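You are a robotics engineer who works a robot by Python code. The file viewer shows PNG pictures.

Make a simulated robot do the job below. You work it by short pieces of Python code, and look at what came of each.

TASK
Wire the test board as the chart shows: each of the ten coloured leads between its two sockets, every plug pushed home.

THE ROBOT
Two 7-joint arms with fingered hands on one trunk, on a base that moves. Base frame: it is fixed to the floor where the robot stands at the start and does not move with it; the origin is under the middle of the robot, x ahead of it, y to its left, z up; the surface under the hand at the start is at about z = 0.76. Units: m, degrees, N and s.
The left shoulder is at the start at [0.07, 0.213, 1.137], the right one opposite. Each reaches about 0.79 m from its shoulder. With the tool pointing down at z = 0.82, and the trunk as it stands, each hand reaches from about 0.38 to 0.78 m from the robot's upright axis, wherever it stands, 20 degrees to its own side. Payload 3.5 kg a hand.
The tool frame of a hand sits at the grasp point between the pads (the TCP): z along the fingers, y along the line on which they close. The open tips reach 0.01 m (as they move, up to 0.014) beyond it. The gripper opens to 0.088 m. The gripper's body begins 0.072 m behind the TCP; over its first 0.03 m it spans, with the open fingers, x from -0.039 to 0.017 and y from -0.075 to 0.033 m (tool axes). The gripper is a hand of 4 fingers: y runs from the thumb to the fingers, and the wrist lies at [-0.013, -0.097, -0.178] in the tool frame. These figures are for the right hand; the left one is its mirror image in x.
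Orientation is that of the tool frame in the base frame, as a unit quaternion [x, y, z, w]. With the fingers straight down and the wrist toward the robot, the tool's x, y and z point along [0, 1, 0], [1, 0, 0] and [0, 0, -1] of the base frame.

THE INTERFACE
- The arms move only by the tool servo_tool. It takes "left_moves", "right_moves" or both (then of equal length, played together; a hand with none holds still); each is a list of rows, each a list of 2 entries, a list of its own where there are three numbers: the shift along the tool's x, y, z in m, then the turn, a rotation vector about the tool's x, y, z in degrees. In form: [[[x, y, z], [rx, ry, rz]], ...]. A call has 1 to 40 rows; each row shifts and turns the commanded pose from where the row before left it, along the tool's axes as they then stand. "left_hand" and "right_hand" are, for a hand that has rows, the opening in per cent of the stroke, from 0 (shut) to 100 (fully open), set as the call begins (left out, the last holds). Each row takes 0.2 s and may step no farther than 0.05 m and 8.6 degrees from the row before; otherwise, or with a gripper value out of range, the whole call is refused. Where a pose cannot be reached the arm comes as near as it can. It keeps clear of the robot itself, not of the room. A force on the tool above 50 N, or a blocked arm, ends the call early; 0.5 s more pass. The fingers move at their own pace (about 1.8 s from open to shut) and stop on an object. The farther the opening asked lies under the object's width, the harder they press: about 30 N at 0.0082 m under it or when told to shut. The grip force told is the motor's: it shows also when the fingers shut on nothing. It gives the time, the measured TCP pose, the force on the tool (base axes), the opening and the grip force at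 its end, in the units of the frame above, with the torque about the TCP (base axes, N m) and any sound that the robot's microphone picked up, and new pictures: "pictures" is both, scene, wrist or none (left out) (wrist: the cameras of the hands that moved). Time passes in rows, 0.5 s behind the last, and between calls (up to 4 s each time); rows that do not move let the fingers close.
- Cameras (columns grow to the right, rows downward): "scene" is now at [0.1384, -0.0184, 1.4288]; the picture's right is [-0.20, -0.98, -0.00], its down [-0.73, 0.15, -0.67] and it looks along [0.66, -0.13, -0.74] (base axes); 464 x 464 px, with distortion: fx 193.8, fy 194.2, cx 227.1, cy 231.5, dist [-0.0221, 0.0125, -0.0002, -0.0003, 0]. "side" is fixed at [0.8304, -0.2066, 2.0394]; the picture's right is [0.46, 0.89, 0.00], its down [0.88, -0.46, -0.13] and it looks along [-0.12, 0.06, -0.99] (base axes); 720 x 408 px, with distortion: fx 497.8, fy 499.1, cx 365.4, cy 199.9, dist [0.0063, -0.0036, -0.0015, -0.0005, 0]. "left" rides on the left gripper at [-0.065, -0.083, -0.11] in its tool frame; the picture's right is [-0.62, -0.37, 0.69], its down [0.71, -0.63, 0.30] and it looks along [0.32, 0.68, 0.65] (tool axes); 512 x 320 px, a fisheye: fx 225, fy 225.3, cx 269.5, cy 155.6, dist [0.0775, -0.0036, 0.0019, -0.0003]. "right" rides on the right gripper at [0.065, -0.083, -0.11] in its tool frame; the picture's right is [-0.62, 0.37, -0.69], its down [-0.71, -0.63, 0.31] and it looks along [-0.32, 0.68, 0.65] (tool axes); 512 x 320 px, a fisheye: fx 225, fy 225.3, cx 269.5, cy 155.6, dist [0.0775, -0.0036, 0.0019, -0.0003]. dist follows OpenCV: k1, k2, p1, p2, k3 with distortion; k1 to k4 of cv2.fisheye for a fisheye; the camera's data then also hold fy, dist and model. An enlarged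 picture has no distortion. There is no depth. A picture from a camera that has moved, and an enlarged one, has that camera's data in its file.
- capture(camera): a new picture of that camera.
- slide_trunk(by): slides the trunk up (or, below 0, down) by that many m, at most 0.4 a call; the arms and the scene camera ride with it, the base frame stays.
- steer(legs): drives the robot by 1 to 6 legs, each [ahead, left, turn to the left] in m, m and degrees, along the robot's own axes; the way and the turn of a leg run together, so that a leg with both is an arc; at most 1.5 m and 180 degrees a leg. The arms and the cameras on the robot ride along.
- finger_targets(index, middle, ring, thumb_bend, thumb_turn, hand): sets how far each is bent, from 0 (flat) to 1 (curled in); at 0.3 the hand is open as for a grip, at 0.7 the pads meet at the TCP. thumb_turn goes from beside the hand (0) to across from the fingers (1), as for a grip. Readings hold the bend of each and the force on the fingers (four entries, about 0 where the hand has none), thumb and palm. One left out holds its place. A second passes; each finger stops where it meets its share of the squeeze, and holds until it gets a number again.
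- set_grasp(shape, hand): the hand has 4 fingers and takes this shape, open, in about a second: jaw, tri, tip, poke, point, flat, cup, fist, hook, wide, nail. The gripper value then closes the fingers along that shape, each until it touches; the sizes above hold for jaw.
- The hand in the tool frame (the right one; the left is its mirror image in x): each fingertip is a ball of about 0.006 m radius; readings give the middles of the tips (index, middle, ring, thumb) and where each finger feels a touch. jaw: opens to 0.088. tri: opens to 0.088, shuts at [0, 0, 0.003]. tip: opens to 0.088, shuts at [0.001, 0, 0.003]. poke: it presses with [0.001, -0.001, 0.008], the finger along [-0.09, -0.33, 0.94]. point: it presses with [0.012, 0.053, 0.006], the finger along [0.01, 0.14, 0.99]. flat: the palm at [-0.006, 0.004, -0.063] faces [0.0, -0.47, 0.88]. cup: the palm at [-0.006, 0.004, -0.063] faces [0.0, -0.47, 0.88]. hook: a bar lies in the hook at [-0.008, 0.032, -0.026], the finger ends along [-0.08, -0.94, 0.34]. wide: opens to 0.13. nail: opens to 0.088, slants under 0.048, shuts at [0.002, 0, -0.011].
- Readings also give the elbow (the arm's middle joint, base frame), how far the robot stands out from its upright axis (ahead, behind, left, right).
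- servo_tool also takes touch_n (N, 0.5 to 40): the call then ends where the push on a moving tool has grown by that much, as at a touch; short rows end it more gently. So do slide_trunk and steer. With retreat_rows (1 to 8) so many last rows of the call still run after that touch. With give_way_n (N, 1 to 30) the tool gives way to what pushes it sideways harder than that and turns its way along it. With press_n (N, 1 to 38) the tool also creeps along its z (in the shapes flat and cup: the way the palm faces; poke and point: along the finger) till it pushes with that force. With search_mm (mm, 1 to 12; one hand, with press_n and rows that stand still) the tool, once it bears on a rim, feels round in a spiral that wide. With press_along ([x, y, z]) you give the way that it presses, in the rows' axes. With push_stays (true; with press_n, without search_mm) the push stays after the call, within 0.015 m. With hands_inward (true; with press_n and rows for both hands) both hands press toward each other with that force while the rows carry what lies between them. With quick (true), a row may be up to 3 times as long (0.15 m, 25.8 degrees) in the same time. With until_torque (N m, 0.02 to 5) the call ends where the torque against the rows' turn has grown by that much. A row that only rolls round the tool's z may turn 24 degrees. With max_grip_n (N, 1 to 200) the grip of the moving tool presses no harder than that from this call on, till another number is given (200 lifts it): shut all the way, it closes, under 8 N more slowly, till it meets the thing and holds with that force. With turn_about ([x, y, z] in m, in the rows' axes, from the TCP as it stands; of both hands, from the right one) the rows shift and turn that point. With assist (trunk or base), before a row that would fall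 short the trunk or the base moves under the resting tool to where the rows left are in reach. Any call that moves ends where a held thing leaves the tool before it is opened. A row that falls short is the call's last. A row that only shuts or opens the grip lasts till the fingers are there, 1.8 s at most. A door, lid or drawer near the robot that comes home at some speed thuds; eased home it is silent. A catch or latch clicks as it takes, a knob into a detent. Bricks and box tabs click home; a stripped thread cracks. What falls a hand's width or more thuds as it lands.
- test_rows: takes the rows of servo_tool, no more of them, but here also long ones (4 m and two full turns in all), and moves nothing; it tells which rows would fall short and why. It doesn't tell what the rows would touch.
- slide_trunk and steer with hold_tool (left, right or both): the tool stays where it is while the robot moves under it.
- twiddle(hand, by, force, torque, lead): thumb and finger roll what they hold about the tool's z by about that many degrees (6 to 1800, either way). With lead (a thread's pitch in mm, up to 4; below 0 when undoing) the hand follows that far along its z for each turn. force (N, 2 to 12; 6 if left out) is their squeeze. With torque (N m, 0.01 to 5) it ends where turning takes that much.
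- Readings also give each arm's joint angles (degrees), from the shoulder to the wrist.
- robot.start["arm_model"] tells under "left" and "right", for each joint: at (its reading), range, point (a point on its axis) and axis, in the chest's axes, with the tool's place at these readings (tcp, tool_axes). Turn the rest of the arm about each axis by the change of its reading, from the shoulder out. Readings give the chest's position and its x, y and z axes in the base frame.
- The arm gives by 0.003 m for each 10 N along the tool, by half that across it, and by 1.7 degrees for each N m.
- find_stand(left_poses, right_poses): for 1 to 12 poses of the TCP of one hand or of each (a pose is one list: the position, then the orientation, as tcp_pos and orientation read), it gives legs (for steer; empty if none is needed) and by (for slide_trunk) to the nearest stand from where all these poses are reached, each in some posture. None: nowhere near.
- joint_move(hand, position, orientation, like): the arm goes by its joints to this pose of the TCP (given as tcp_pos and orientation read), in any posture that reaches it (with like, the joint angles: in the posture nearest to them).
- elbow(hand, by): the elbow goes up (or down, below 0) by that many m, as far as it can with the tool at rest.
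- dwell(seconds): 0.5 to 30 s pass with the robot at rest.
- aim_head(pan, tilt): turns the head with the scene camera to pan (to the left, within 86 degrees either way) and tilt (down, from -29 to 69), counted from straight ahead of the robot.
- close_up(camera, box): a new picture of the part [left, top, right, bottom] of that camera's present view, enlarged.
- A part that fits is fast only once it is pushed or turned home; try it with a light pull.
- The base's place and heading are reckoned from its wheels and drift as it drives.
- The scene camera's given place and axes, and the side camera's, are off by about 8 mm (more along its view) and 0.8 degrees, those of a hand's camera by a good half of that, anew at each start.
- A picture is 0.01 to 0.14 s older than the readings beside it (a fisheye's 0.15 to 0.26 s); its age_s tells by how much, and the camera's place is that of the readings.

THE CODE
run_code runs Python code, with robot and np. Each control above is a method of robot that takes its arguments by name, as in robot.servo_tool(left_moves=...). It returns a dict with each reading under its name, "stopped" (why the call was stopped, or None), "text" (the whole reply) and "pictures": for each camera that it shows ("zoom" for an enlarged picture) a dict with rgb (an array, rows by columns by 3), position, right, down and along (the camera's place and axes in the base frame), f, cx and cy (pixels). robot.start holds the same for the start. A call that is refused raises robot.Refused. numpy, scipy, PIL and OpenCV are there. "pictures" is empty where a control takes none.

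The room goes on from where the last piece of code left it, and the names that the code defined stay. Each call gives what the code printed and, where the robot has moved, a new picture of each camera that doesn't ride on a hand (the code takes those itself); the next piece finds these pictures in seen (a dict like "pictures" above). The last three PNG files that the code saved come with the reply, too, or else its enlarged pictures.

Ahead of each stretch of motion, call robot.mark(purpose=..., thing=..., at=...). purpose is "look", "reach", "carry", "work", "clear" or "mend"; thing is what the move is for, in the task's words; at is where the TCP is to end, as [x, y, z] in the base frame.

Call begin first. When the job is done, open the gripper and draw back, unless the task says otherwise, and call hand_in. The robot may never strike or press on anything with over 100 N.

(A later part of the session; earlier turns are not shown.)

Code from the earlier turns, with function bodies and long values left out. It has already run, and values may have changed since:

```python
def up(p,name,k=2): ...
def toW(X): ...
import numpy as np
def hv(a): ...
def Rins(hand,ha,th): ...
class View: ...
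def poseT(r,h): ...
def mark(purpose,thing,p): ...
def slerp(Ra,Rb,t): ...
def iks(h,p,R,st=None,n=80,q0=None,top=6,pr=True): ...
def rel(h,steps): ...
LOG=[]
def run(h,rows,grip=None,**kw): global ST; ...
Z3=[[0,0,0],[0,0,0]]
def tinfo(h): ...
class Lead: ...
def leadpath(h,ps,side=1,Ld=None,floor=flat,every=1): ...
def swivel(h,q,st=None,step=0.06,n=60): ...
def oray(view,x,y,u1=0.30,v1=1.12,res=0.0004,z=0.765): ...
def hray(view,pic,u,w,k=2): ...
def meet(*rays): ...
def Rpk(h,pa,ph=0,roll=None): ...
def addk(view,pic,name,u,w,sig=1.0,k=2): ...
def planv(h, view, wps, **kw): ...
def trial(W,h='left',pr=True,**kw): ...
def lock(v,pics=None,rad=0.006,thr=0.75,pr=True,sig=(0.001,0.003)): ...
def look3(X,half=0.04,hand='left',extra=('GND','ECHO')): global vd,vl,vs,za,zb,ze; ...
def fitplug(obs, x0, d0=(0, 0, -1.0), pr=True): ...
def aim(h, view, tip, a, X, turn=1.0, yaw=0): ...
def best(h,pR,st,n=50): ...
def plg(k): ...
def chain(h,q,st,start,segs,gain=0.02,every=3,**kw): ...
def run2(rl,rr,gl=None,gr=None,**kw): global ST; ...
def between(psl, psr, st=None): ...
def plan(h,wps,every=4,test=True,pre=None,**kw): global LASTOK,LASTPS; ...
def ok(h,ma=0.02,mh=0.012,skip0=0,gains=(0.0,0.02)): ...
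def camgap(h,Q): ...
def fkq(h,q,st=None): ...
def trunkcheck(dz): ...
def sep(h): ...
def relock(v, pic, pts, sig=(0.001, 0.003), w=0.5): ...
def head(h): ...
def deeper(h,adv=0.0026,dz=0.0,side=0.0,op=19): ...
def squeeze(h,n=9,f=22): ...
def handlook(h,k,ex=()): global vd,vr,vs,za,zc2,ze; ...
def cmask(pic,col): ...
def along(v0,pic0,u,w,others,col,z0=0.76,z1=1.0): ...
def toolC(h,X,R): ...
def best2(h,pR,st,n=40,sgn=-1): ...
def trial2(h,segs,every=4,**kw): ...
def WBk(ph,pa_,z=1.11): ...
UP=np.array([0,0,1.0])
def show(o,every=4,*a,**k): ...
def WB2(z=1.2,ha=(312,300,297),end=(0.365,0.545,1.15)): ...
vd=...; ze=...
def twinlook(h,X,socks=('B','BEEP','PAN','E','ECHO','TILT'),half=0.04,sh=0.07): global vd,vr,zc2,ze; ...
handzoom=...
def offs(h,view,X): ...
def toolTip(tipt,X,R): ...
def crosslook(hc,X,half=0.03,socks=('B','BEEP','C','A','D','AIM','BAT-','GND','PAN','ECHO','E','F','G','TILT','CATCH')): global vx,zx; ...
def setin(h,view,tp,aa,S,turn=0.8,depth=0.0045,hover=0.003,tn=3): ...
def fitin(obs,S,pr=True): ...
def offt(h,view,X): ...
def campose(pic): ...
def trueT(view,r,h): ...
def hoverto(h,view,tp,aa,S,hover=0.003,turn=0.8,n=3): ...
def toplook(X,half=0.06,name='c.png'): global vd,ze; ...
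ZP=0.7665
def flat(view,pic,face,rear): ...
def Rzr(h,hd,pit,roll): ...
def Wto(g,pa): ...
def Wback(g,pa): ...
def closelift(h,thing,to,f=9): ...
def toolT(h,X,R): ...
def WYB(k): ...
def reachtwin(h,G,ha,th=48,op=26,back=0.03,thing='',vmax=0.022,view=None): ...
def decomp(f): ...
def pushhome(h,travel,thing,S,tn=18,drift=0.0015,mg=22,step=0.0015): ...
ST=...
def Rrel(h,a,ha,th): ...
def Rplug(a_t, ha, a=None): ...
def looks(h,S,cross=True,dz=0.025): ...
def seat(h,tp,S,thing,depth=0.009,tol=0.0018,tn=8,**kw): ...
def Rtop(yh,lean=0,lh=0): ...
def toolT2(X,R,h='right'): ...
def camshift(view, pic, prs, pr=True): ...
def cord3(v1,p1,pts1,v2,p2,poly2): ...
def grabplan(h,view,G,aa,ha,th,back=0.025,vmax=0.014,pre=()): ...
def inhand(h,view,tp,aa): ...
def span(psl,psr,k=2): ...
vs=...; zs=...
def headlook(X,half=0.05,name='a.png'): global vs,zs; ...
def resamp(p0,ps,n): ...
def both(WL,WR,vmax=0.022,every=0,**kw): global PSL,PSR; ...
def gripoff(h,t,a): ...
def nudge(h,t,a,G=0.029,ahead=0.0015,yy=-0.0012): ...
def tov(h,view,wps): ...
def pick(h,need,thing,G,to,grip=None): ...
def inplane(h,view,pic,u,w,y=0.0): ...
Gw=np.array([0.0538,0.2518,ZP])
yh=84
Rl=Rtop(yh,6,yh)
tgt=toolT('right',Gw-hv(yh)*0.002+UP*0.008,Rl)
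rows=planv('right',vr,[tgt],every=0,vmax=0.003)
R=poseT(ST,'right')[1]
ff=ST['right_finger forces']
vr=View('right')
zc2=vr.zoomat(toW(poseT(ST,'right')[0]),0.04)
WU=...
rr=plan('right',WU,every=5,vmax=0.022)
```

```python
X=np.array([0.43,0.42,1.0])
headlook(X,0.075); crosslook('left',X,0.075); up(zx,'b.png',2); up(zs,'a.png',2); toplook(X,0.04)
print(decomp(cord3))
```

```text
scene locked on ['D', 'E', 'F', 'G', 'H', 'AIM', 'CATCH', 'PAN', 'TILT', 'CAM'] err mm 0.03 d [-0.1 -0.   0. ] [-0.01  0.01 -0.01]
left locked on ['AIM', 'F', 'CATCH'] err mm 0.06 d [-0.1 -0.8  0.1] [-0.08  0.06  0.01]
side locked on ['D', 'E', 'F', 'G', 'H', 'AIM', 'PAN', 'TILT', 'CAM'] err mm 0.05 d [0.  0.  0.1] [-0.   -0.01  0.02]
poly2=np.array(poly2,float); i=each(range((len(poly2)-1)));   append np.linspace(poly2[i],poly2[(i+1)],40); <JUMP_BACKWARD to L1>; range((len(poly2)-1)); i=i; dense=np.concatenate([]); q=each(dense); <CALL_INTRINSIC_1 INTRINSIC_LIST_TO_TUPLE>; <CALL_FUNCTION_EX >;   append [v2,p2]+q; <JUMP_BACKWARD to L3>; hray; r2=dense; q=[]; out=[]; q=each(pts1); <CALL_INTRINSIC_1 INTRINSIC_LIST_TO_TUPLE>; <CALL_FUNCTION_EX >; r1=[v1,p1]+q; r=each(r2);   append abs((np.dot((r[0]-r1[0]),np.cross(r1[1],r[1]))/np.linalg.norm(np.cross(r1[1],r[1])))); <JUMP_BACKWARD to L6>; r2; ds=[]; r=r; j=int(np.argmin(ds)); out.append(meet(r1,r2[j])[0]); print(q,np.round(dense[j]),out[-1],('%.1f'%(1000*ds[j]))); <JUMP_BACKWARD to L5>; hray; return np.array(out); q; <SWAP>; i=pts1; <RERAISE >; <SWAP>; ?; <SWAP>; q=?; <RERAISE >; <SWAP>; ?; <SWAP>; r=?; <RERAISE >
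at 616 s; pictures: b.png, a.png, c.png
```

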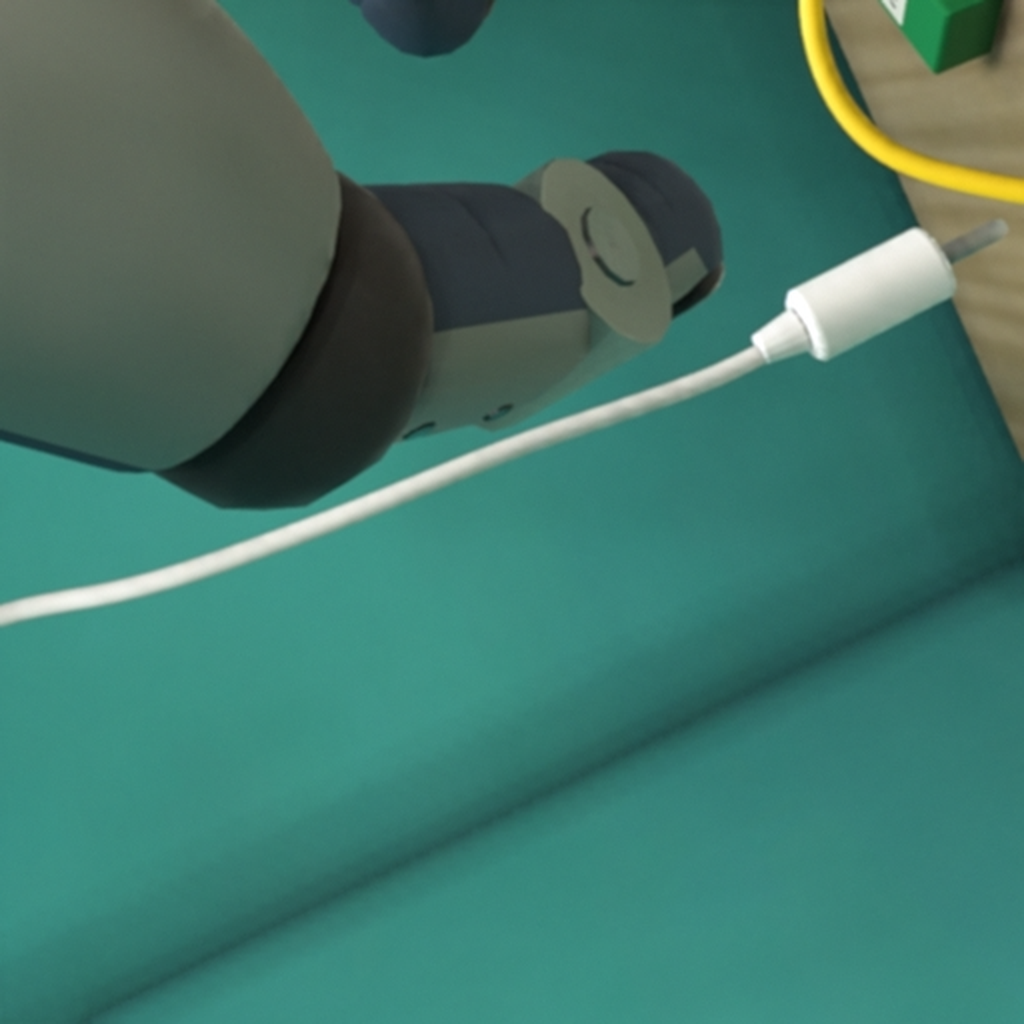

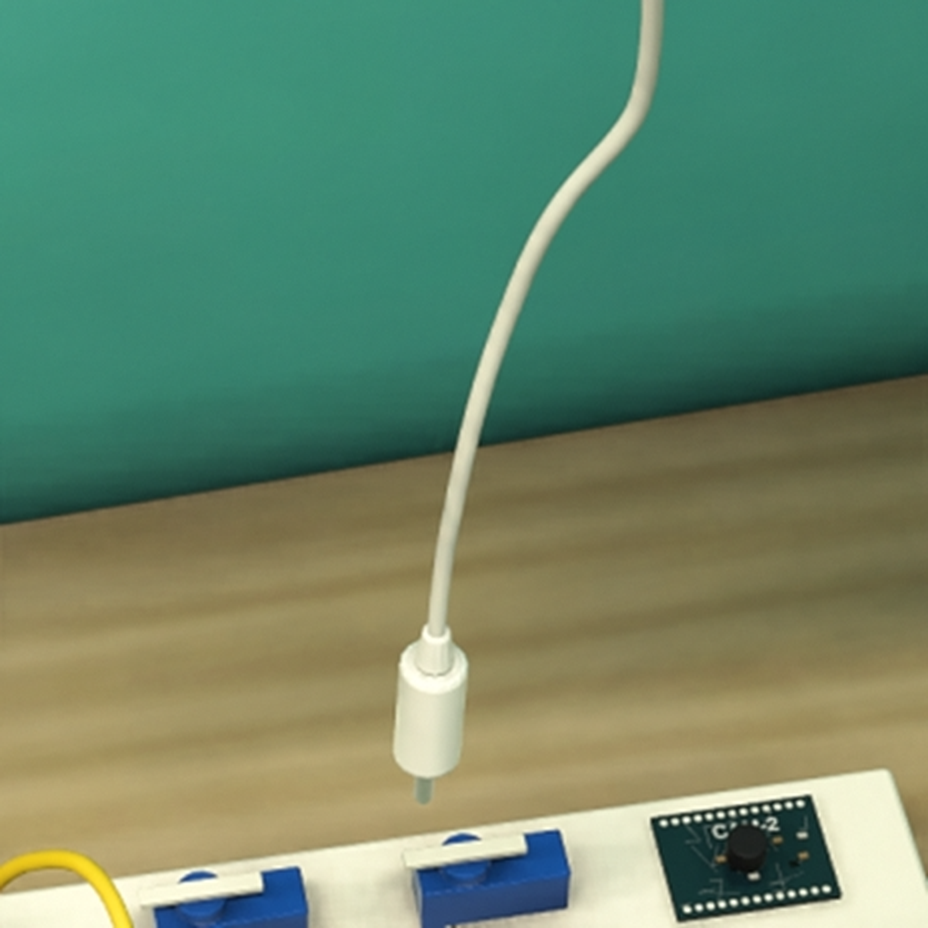

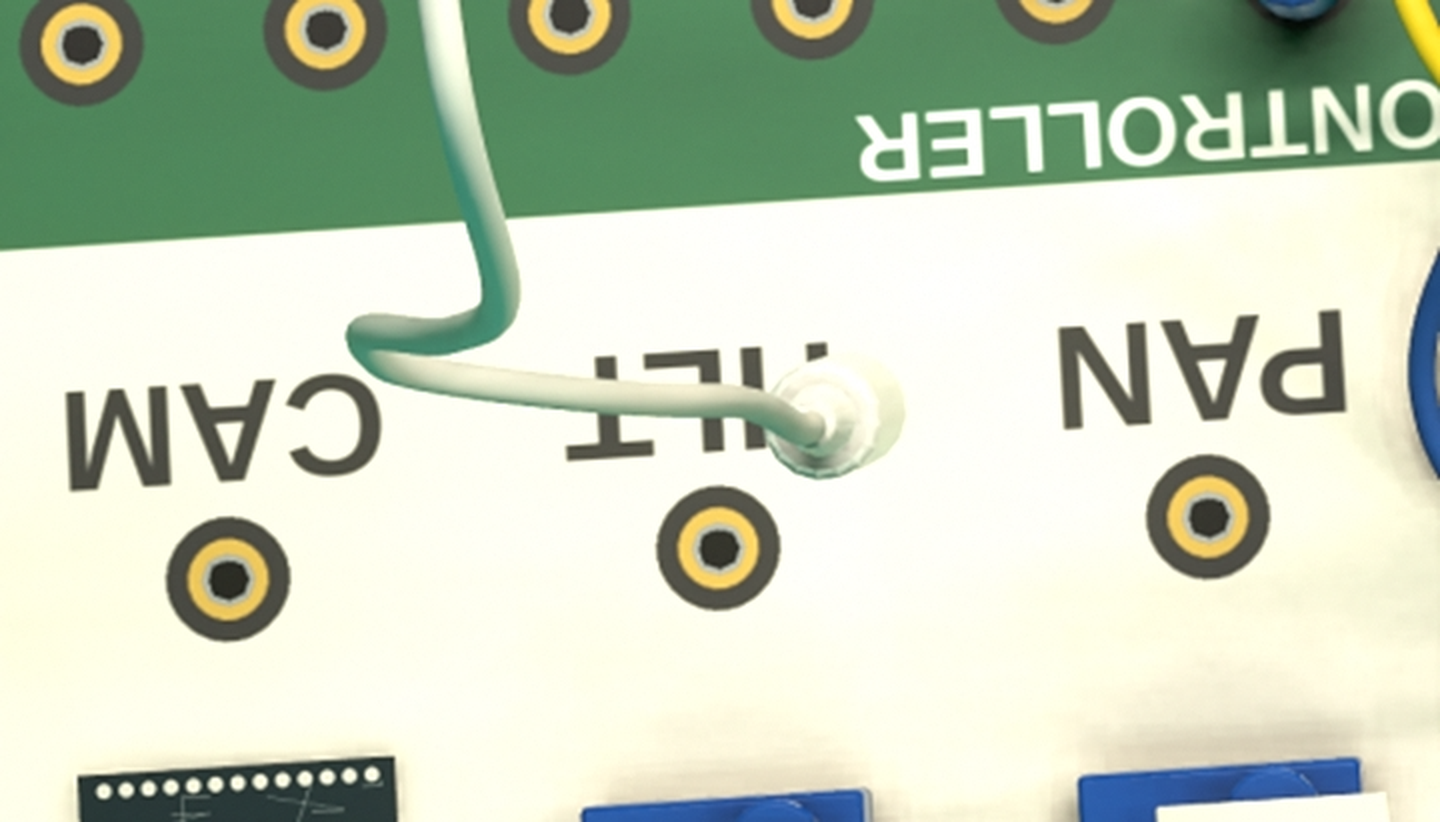

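```python
obs=[(vs,zs,'tip',423,800),(vs,zs,'face',427,753),(vs,zs,'rear',434,667),(vs,zs,'boot',436,632),(vd,ze,'rear',825,422),(vd,ze,'face',851,408),
 (vx,zx,'tip',1006,227),(vx,zx,'face',935,259),(vx,zx,'rear',806,324),(vx,zx,'boot',760,349)]
tp,aa=fitplug(obs,np.array([0.43,0.42,0.92]))
boot=tp-aa*0.047
P=cord3(vx,zx,[(650,400),(550,433),(450,471),(350,513),(250,551)],vs,zs,[(436,632),(443,565),(458,480),(480,395),(510,305),(540,235),(575,185),(630,125),(650,60)])
P=np.vstack([boot,P]); sl=np.r_[0,np.cumsum(np.linalg.norm(np.diff(P,axis=0),axis=1))]; print(sl)
def along(P,s):
    sl=np.r_[0,np.cumsum(np.linalg.norm(np.diff(P,axis=0),axis=1))]
    f=lambda s:np.array([np.interp(s,sl,P[:,i]) for i in range(3)])
    d=f(s-0.01)-f(s+0.01); return f(s),d/np.linalg.norm(d)
Gc,ac=along(P,0.055); print(Gc,ac)
for e in LOG:
    if e[0]=='left' and 445<e[3]['time_s']<465: print(round(e[3]['time_s']),len(e[2]),e[3]['left_finger forces'],e[3].get('left_touch'),e[3]['left_grip_width'],e[3]['left_fingertips'])
rows=grabplan('left',vx,Gc,ac,304,48,back=0.03,vmax=0.018); print(ok('left'),between(LASTPS,[]))
```

```text
plug tip [0.4279 0.4269 0.9091] dir [-0.05   0.042 -0.998] tilt 3.8 heading 140 max res mm 0.52
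(650, 400) [444. 561.] [0.4305 0.4239 0.9763] 0.0
(550, 433) [454. 504.] [0.429  0.423  0.9934] 0.2
(450, 471) [469. 439.] [0.4285 0.4211 1.0104] 0.2
(350, 513) [490. 365.] [0.4287 0.4181 1.0274] 0.0
(250, 551) [516. 291.] [0.4285 0.4146 1.0443] 0.1
[0.     0.0203 0.0375 0.0546 0.0719 0.0891]
[0.4285 0.4211 1.0108] [ 0.0078  0.1431 -0.9897]
460 15 [0.0, 0.0, 0.0, 0.0, 0.0, 0.1] None 0.0185 [[-0.0063, 0.0146, 0.0036], [0.0073, 0.016, 0.0031], [0.0212, -0.0063, -0.0469], [-0.0001, -0.0159, 0.0024]]
463 8 [0.1, 0.0, 0.1, 0.0, 0.1, 0.0] None 0.0 [[-0.0073, -0.0012, 0.0015], [0.0058, 0.0015, 0.0054], [0.0206, -0.0047, -0.0511], [0.002, -0.0058, 0.0045]]
463 4 [0.1, 0.0, 0.1, 0.0, 0.0, 0.0] None 0.0 [[-0.0073, -0.0012, 0.0015], [0.005, 0.0019, 0.0044], [0.0214, -0.0039, -0.0544], [0.0008, -0.0054, 0.0043]]
gain 0.0 arm 0.154 chart @10 hand 0.133 chart @0 maxerr 0.000 end q [ 122  -10   12   74  -54  -30 -111]
gain 0.02 arm 0.150 chart @10 hand 0.133 chart @0 maxerr 0.000 end q [ 120    1   32   79  -27  -38 -128]
11 rows: every row is in reach
arms apart 0.097 @10
True 0.09717610375068904
at 616 s; pictures: scene, side
```

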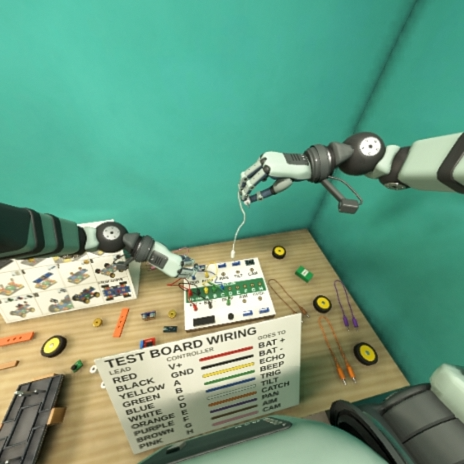

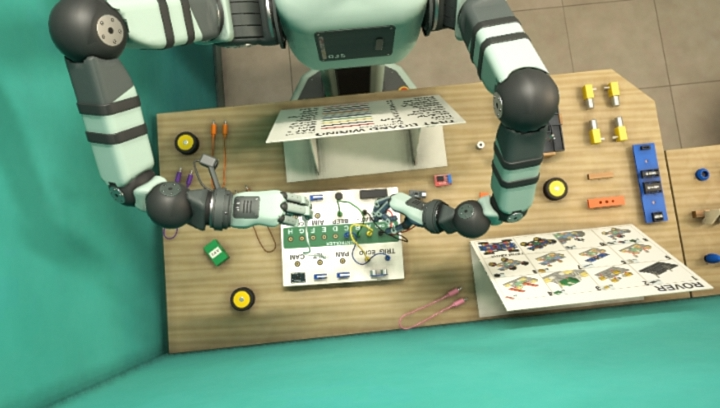

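```python
rows=grabplan('left',vx,Gc+hv(304)*0.0015,ac,304,48,back=0.03,vmax=0.018)
if ok('left') and between(LASTPS,[])>0.03:
    mark('reach','white lead',Gc)
    run('left',rows+[Z3]*2); print(ST['stopped'])
    handzoom('left',Gc,0.04,socks=('PAN','TILT','CAM','G','H','F')); headlook(Gc,0.05)
```

```text
gain 0.0 arm 0.153 chart @10 hand 0.133 chart @0 maxerr 0.000 end q [ 122  -10   12   73  -54  -30 -111]
gain 0.02 arm 0.150 chart @10 hand 0.133 chart @0 maxerr 0.000 end q [ 120    1   33   79  -27  -38 -128]
11 rows: every row is in reach
arms apart 0.097 @10
left stop: None T [0.425  0.4238 1.0124] F [ 0.4068 -0.4842 -0.9   ] w 0.0219 grip 0.2 q [ 124  -10   12   75  -54  -29 -111] el [0.24 0.69 1.32] zc 1.1796
    {'left_mean force': [0.06, -0.12, -0.47], 'right_mean force': [0.03, 0.2, 0.05], 'right_touch': [[0.0078, 0.005, 0.0048], [-0.0073, 0.005, 0.0048], None, [0.0001, -0.0068, 0.0039]], "left joints allow a turn about the tool's z of": [30.0, -130.0]}
None
left locked on ['PAN', 'TILT', 'CAM', 'F', 'H', 'G'] err mm 0.03 d [-1.2 -3.  -0.5] [-0.11  0.06 -0.  ]
side locked on ['G', 'H', 'AIM', 'PAN', 'TILT', 'CAM'] err mm 0.05 d [0.  0.  0.1] [ 0.   -0.01  0.03]
scene locked on ['D', 'E', 'F', 'G', 'H', 'AIM', 'CATCH', 'PAN', 'TILT', 'CAM'] err mm 0.03 d [-0.1 -0.  -0. ] [-0.01  0.01 -0.02]
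at 619 s; pictures: scene, side, b.png, c.png, a.png
```

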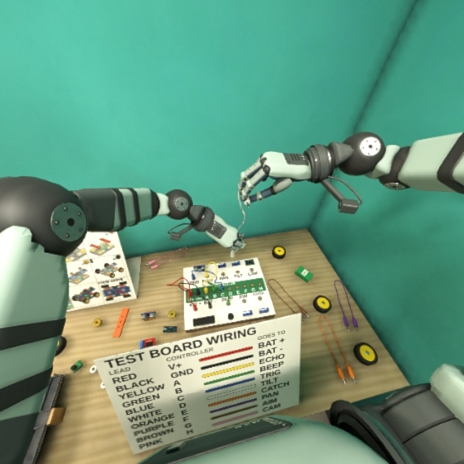

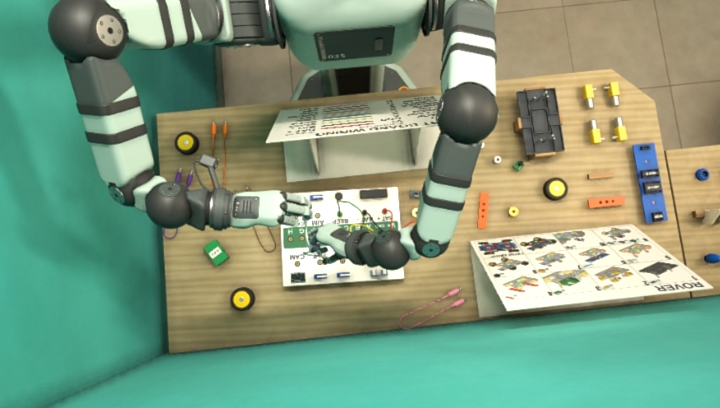

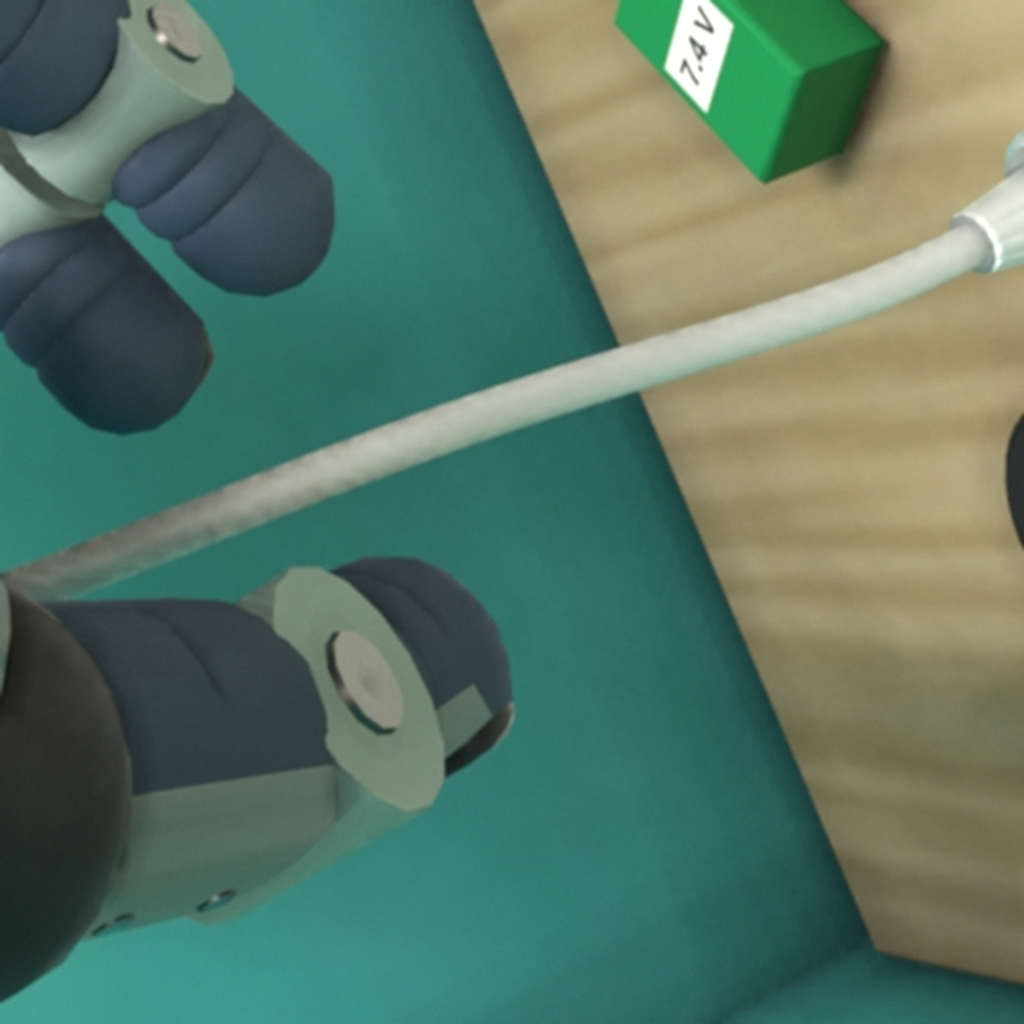

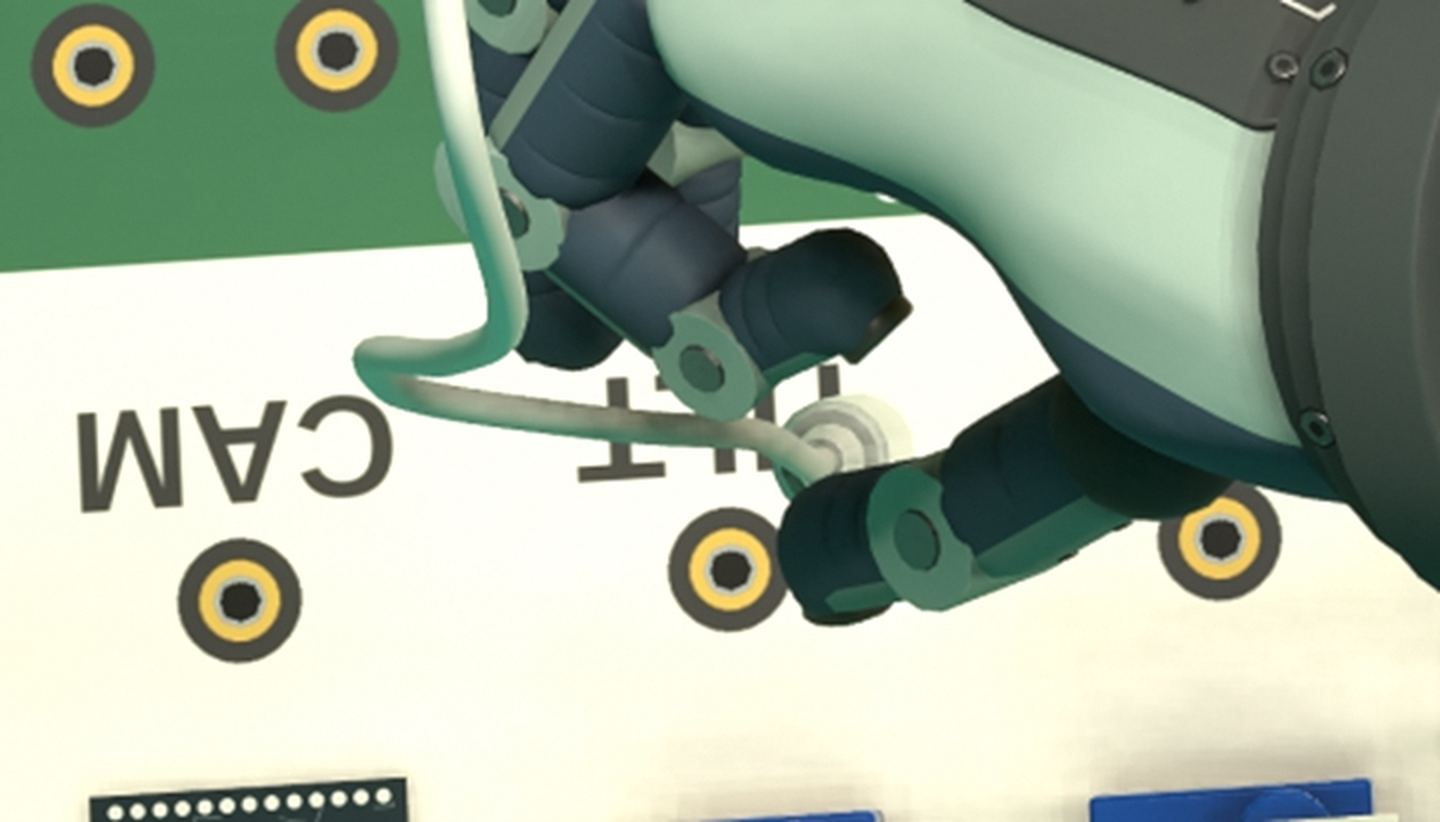

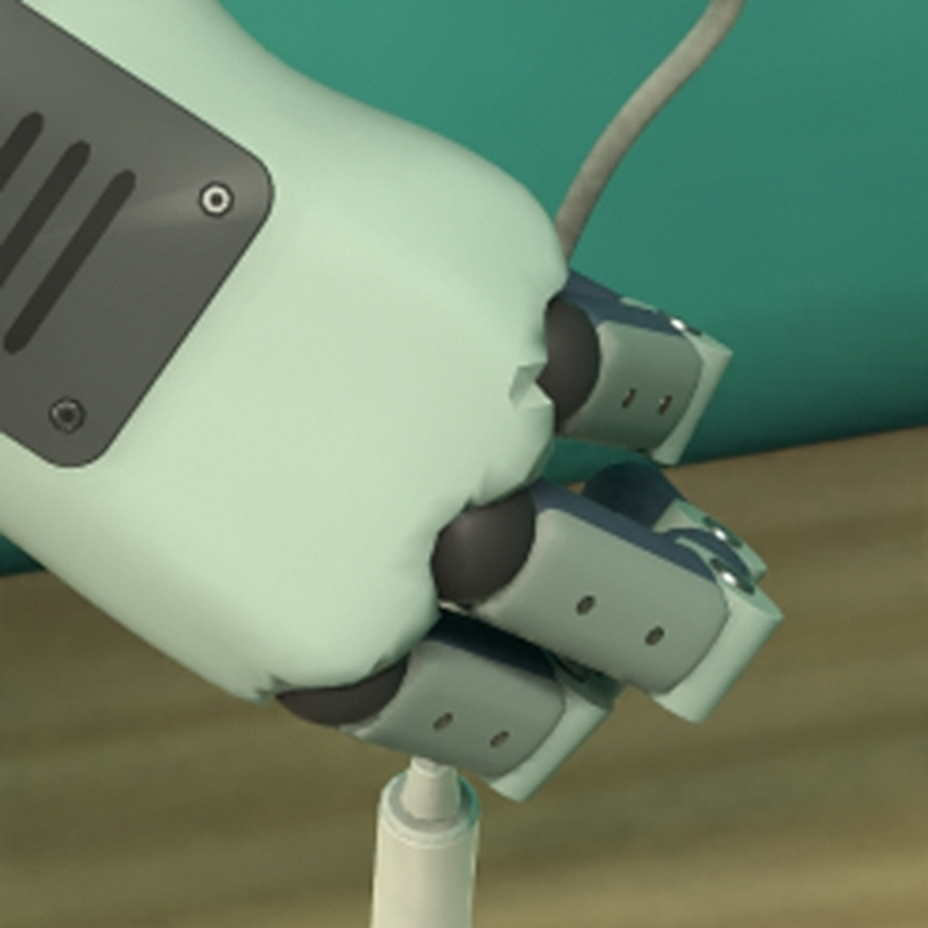

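```python
tc,act,_=inhand('left',vr,Gc,ac); gripoff('left',tc,act)
run('left',[Z3]*7,0,max_grip_n=7); tinfo('left'); print(ST['left_fingertips'])
handzoom('left',Gc,0.04,socks=('PAN','TILT','CAM','G','H','F'))
```

```text
in tool [ 0.0006 -0.0019  0.0008] [-0.7426 -0.0032  0.6697] th 48.0
along -1.5 mm; tripod is ahead of the axis by 1.6, toward the fingers by 1.6
left stop: None T [0.425  0.4238 1.0126] F [-0.3913 -0.37    0.1   ] w 0.0 grip 7.5 q [ 124  -10   12   75  -54  -29 -111] el [0.24 0.69 1.32] zc 1.1796
    {'left_mean force': [-0.11, 0.1, 0.03], 'right_mean force': [0.05, 0.18, 0.08], 'right_touch': [[0.0085, 0.004, 0.0051], [-0.0082, 0.0039, 0.0049], None, [0.0003, -0.007, 0.0041]], "left joints allow a turn about the tool's z of": [30.0, -130.0]}
  pinch [0.4269 0.4219 1.0096] ff [0.1, 0.0, 0.1, 0.0, 0.1, 0.0] tips [-0.0077, 0.0008, 0.0032] [0.0013, -0.0031, 0.0029] touch None depth None
[[-0.0077, 0.0008, 0.0032], [0.0065, 0.0019, 0.0053], [0.0207, -0.0052, -0.0543], [0.0013, -0.0031, 0.0029]]
left locked on ['PAN', 'TILT', 'CAM', 'H', 'G'] err mm 0.02 d [-0.9 -1.7 -0.5] [-0.09  0.06  0.  ]
side locked on ['G', 'H', 'AIM', 'PAN', 'TILT', 'CAM'] err mm 0.05 d [0.  0.  0.1] [-0.   -0.01  0.02]
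at 622 s; pictures: scene, side, b.png, c.png
```

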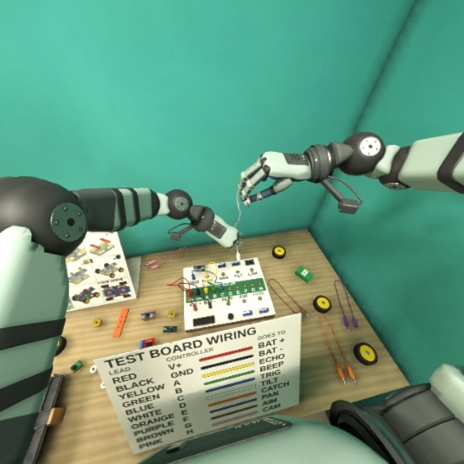

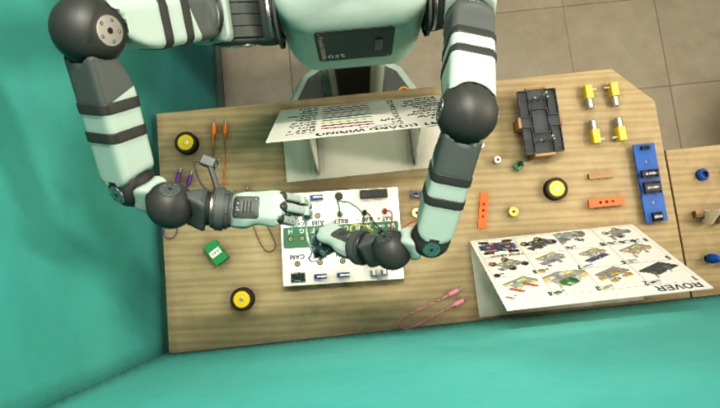

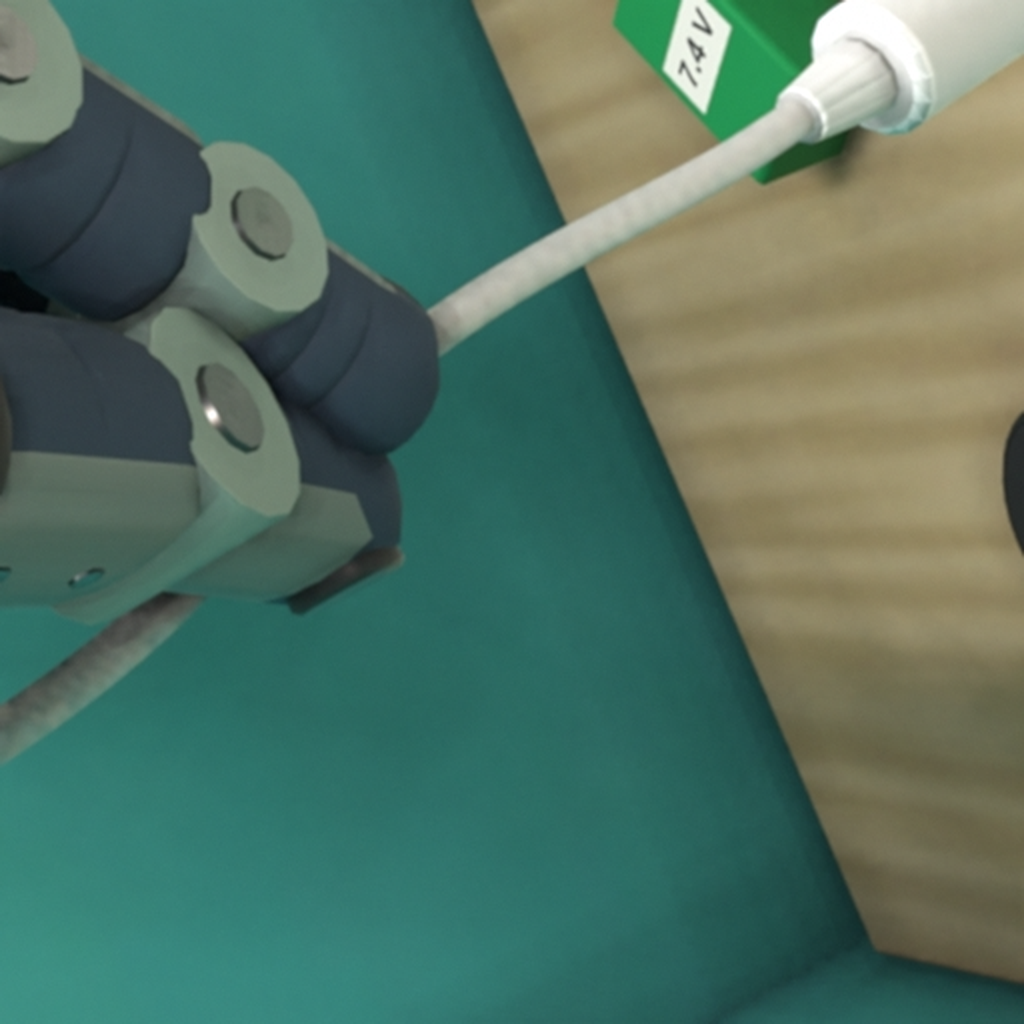

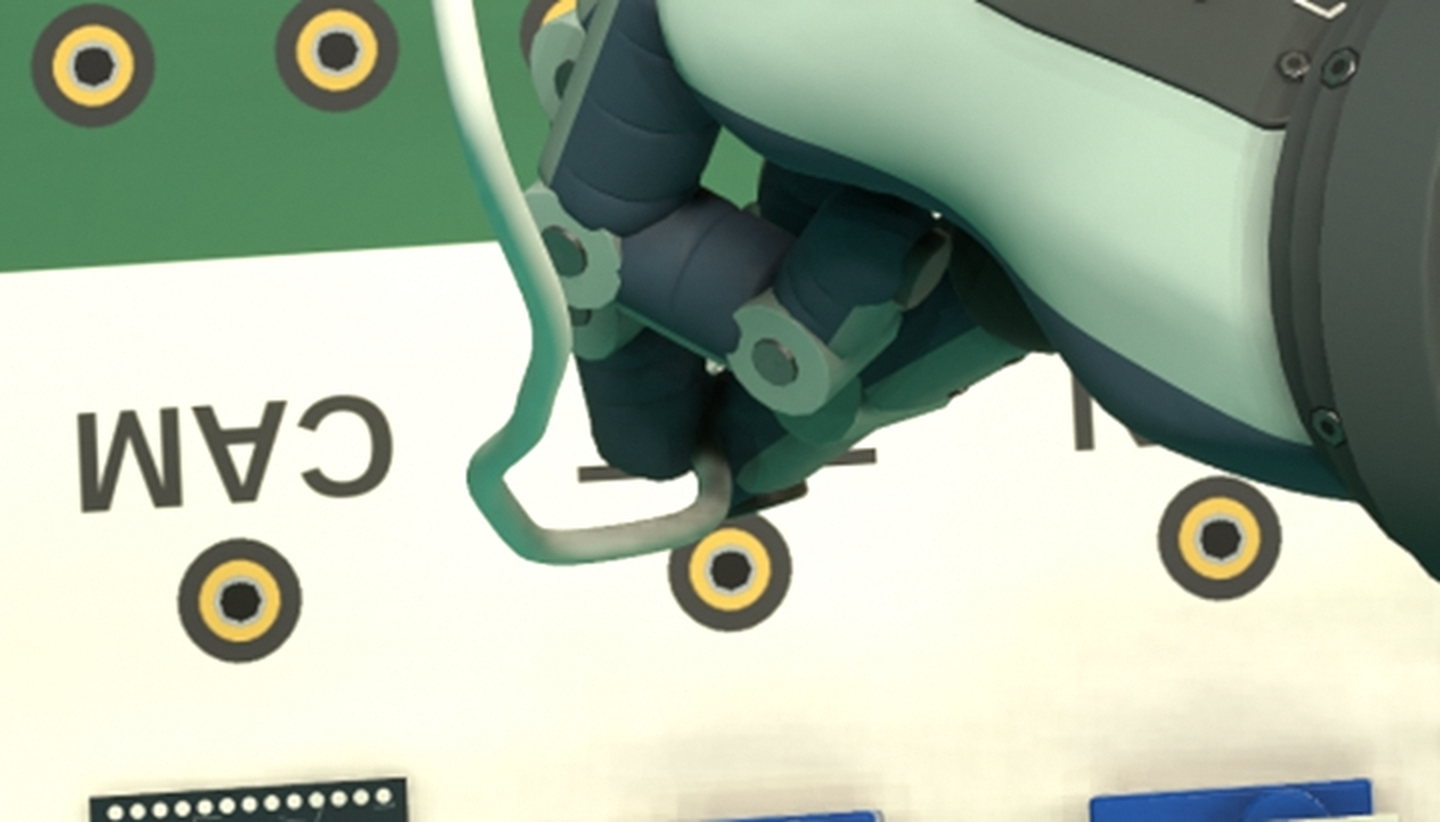

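```python
pL,RL=poseT(ST,'left'); pR,RR=poseT(ST,'right')
RRe=Rins('right',64,48)
WL=[(np.array([0.425,0.455,1.08]),RL),(np.array([0.42,0.455,1.165]),RL)]
WR=[(np.array([0.375,0.34,1.19]),slerp(RR,RRe,0.25)),(np.array([0.41,0.30,1.11]),slerp(RR,RRe,0.55)),(np.array([0.435,0.335,1.025]),slerp(RR,RRe,0.85)),(np.array([0.44,0.39,0.995]),RRe)]
rl,rr,good,d=both(WL,WR)
if good and d>0.02:
    mark('carry','white lead',WR[-1][0])
    run2(rl+[Z3]*2,rr+[Z3]*2); print(ST['stopped']); tinfo('right')
    X=np.array([0.43,0.43,1.08])
    headlook(X,0.14); toplook(X,0.06); crosslook('left',poseT(ST,'left')[0]-UP*0.03,0.06); up(zx,'b.png',2); up(zs,'a.png',2)
```

```text
gain 0.0 arm 0.155 chart @0 hand 0.168 wallB @3 maxerr 0.000 end q [136  -1  19  71 -60 -46 -95]
gain 0.02 arm 0.155 chart @0 hand 0.168 wallB @3 maxerr 0.000 end q [ 135    8   36   78  -33  -53 -113]
10 rows: every row is in reach
gain 0.0 arm 0.073 wallR @9 hand 0.116 wallR @10 maxerr 0.000 end q [ 105   24   13   56  -82  -63 -113]
gain 0.02 arm 0.060 wallR @9 hand 0.116 wallR @10 maxerr 0.000 end q [ 111   31   22   70  -50  -69 -138]
21 rows: every row is in reach
arms apart 0.100 @0
hand distance [0.216 0.206 0.192 0.178 0.166 0.158 0.153 0.158 0.172 0.18  0.183]
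left stop: None T [0.4223 0.4528 1.1658] F [-0.37    0.3913 -0.1   ] w 0.0 grip 6.8 q [137  -1  19  72 -61 -45 -95] el [0.2  0.73 1.38] zc 1.1809
    {'left_mean force': [-0.07, 0.25, -0.25], 'right_mean force': [0.28, 0.03, 0.14], 'right_touch': [[0.008, 0.0053, 0.0054], [-0.0075, 0.0039, 0.0051], None, [0.0001, -0.0059, 0.0029]], "left joints allow a turn about the tool's z of": [60.0, -240.0], "right joints allow a turn about the tool's z of": [360.0, -50.0]}
right stop: None T [0.4413 0.3886 0.9956] F [ 0.0194  0.2228 -0.1   ] w 0.0066 grip 5.8 q [ 110   27   15   64  -70  -66 -124] el [0.24 0.19 1.24] zc 1.1809
    {'left_mean force': [-0.07, 0.25, -0.25], 'right_mean force': [0.28, 0.03, 0.14], 'right_touch': [[0.008, 0.0053, 0.0054], [-0.0075, 0.0039, 0.0051], None, [0.0001, -0.0059, 0.0029]], "left joints allow a turn about the tool's z of": [60.0, -240.0], "right joints allow a turn about the tool's z of": [360.0, -50.0]}
None
  pinch [0.4429 0.3912 0.9929] ff [2.3, 2.3, 0.0, 0.1, 4.5, 0.0] tips [0.0084, 0.0083, 0.0037] [-0.0001, -0.0102, 0.0013] touch [[0.008, 0.0053, 0.0054], [-0.0075, 0.0039, 0.0051], None, [0.0001, -0.0059, 0.0029]] depth [0.0096, -0.0022, None, 0.002]
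scene locked on ['D', 'E', 'F', 'G', 'H', 'AIM', 'CATCH', 'PAN', 'TILT', 'CAM'] err mm 0.04 d [-0.1 -0.   0. ] [-0.01  0.02 -0.02]
side locked on ['F', 'G', 'H', 'AIM', 'CATCH', 'TILT', 'PAN'] err mm 0.13 d [-0.  0. -0.] [ 0.   -0.    0.09]
left locked on ['D', 'AIM'] err mm 0.03 d [ 0.  -0.6  0.3] [-0.16  0.01 -0.01]
at 628 s; pictures: scene, side, c.png, b.png, a.png
```

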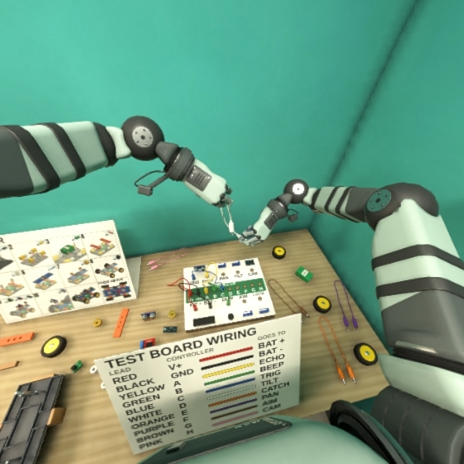

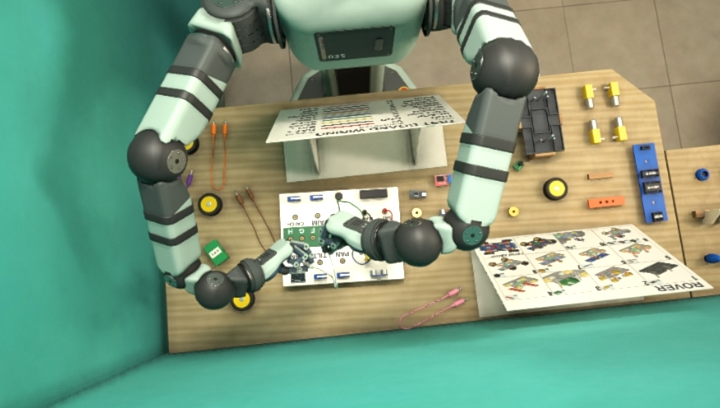

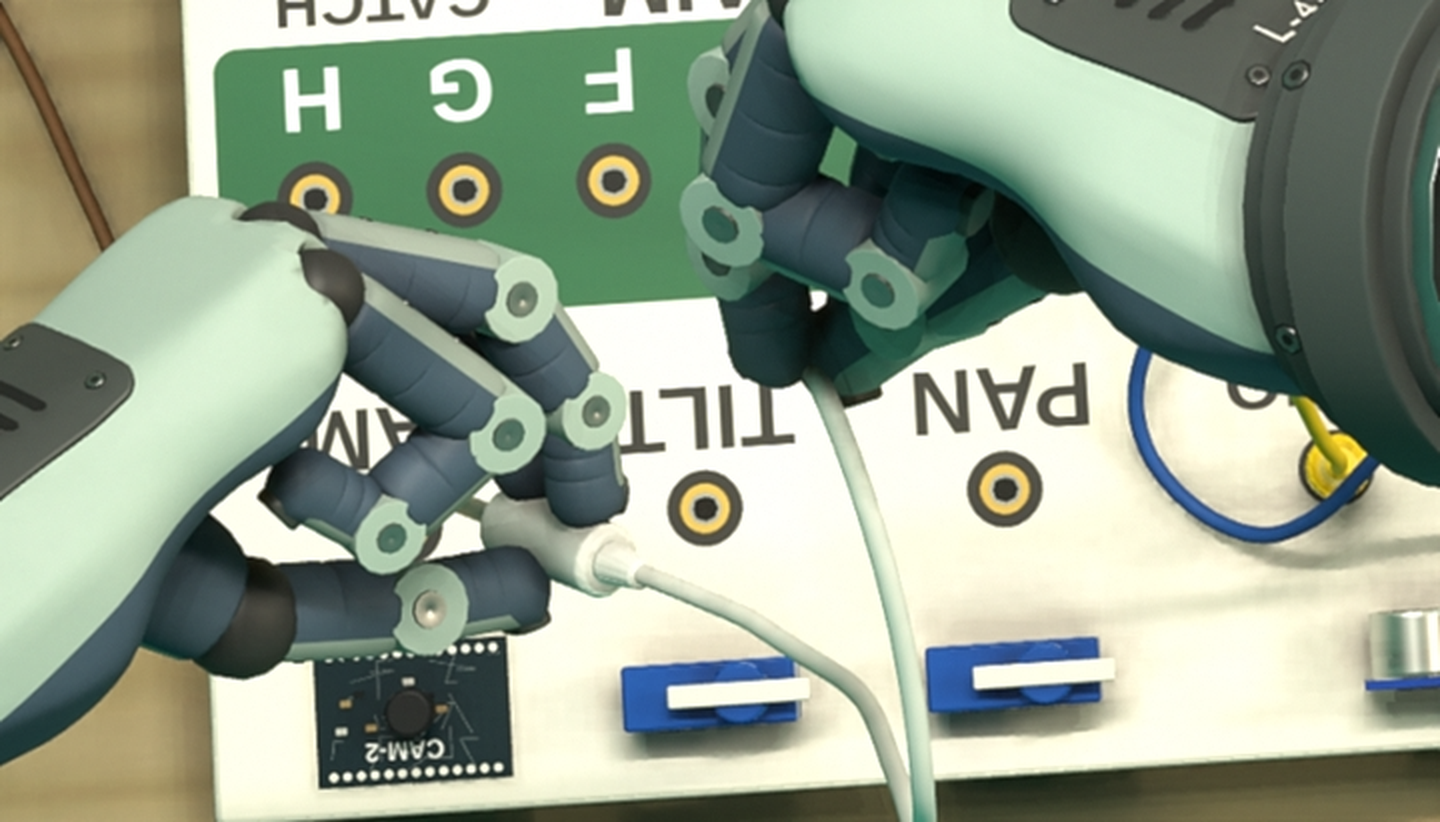

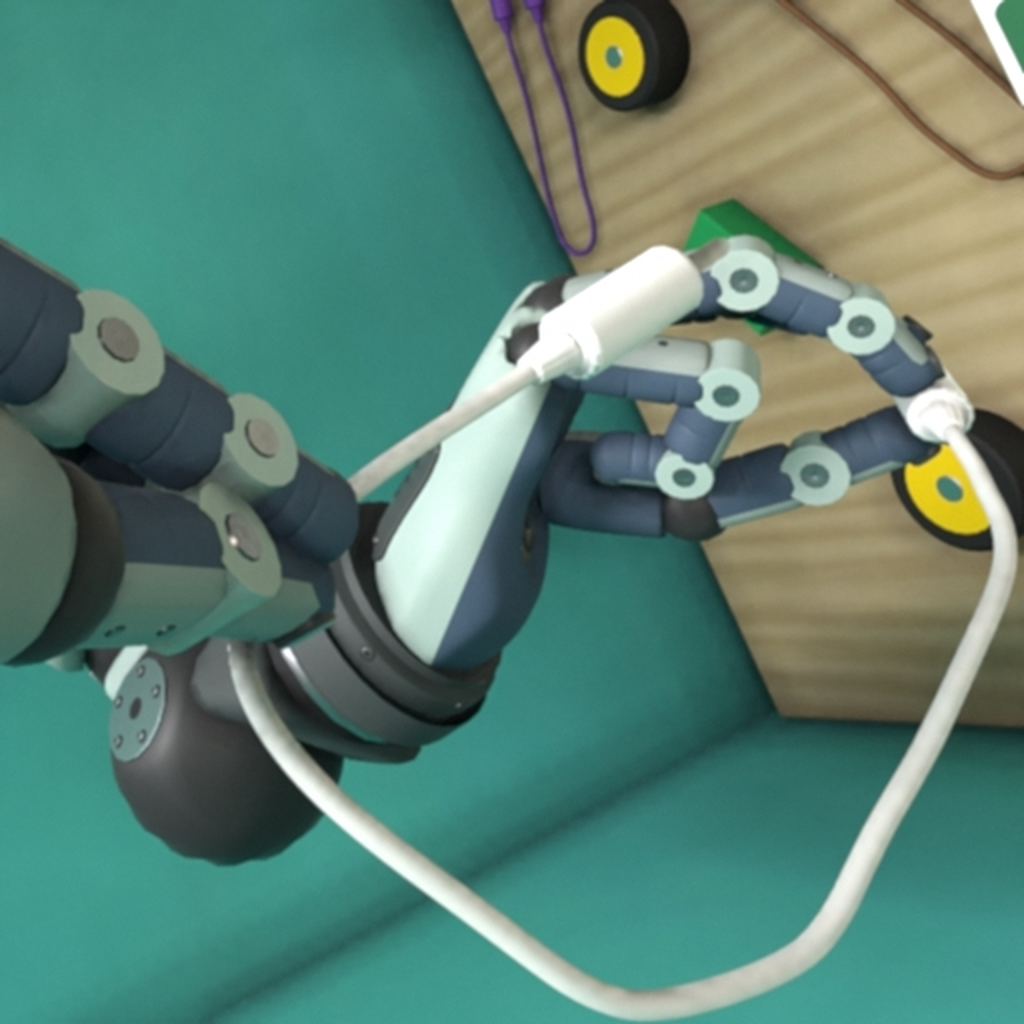

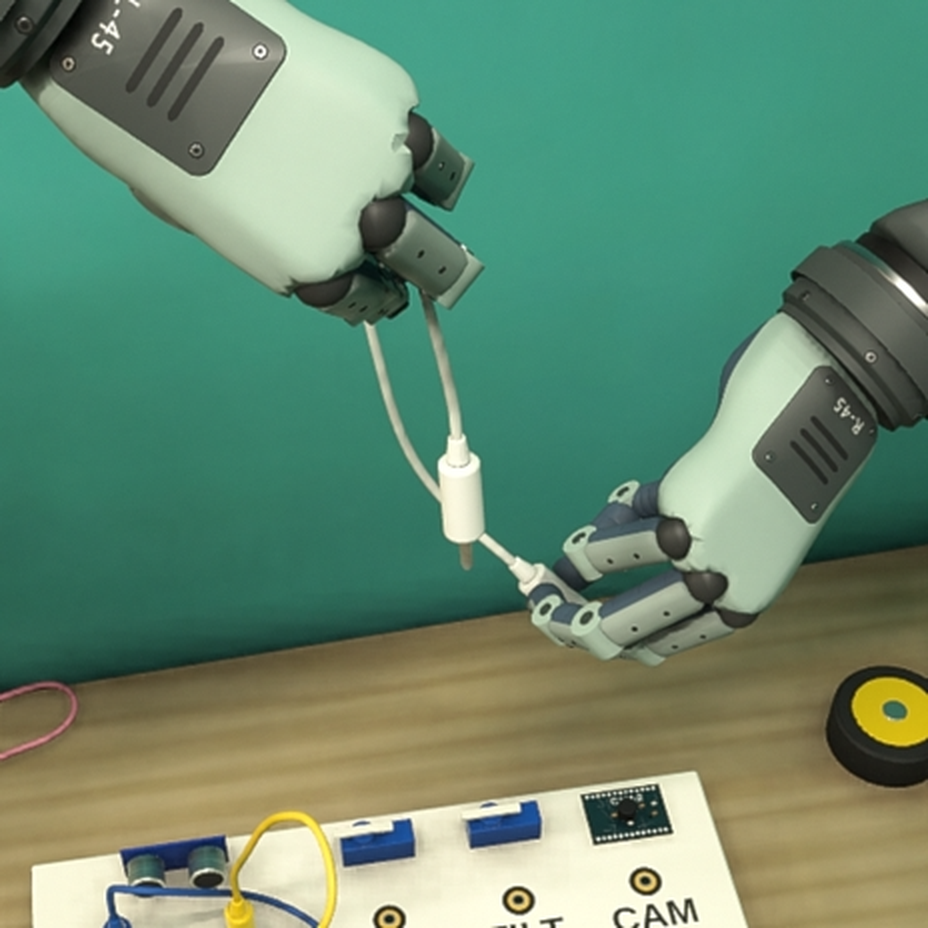

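```python
pR,RR=poseT(ST,'right')
rows=plan('right',[(np.array([0.452,0.425,0.968]),RR)],every=0,vmax=0.012)
if ok('right'):
    run('right',rows); 
    if not ST['stopped']:
        mark('clear','white plug',np.array([0.445,0.41,0.968]))
        run('right',[Z3]*2+rel('right',[-hv(64)*0.005]*3)+[Z3]*2,28); print(ST['stopped'])
```

```text
gain 0.0 arm 0.118 wallB @5 hand 0.117 wallB @5 maxerr 0.000 end q [ 103   22   18   58  -66  -63 -125]
gain 0.02 arm 0.118 wallB @5 hand 0.117 wallB @5 maxerr 0.000 end q [ 105   25   24   65  -52  -66 -137]
6 rows: every row is in reach
right stop: None T [0.4524 0.4267 0.9679] F [0.1336 1.0209 0.6   ] w 0.0067 grip 5.9 q [ 104   22   17   60  -67  -62 -125] el [0.26 0.22 1.22] zc 1.1809
    {'right_touch': [[0.0079, 0.0048, 0.0056], [-0.0077, 0.0036, 0.0049], None, [-0.0001, -0.0058, 0.0035]], "right joints allow a turn about the tool's z of": [360.0, -60.0]}
right stop: None T [0.4469 0.4128 0.9681] F [ 0.6121 -0.1878 -0.6   ] w 0.0249 grip 0.0 q [ 105   23   15   62  -68  -62 -126] el [0.25 0.21 1.23] zc 1.1809
    {'left_mean force': [0.21, -0.26, -0.5], 'right_mean force': [0.55, 0.09, 0.14], "right joints allow a turn about the tool's z of": [360.0, -50.0]}
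None
at 632 s; pictures: scene, side
```

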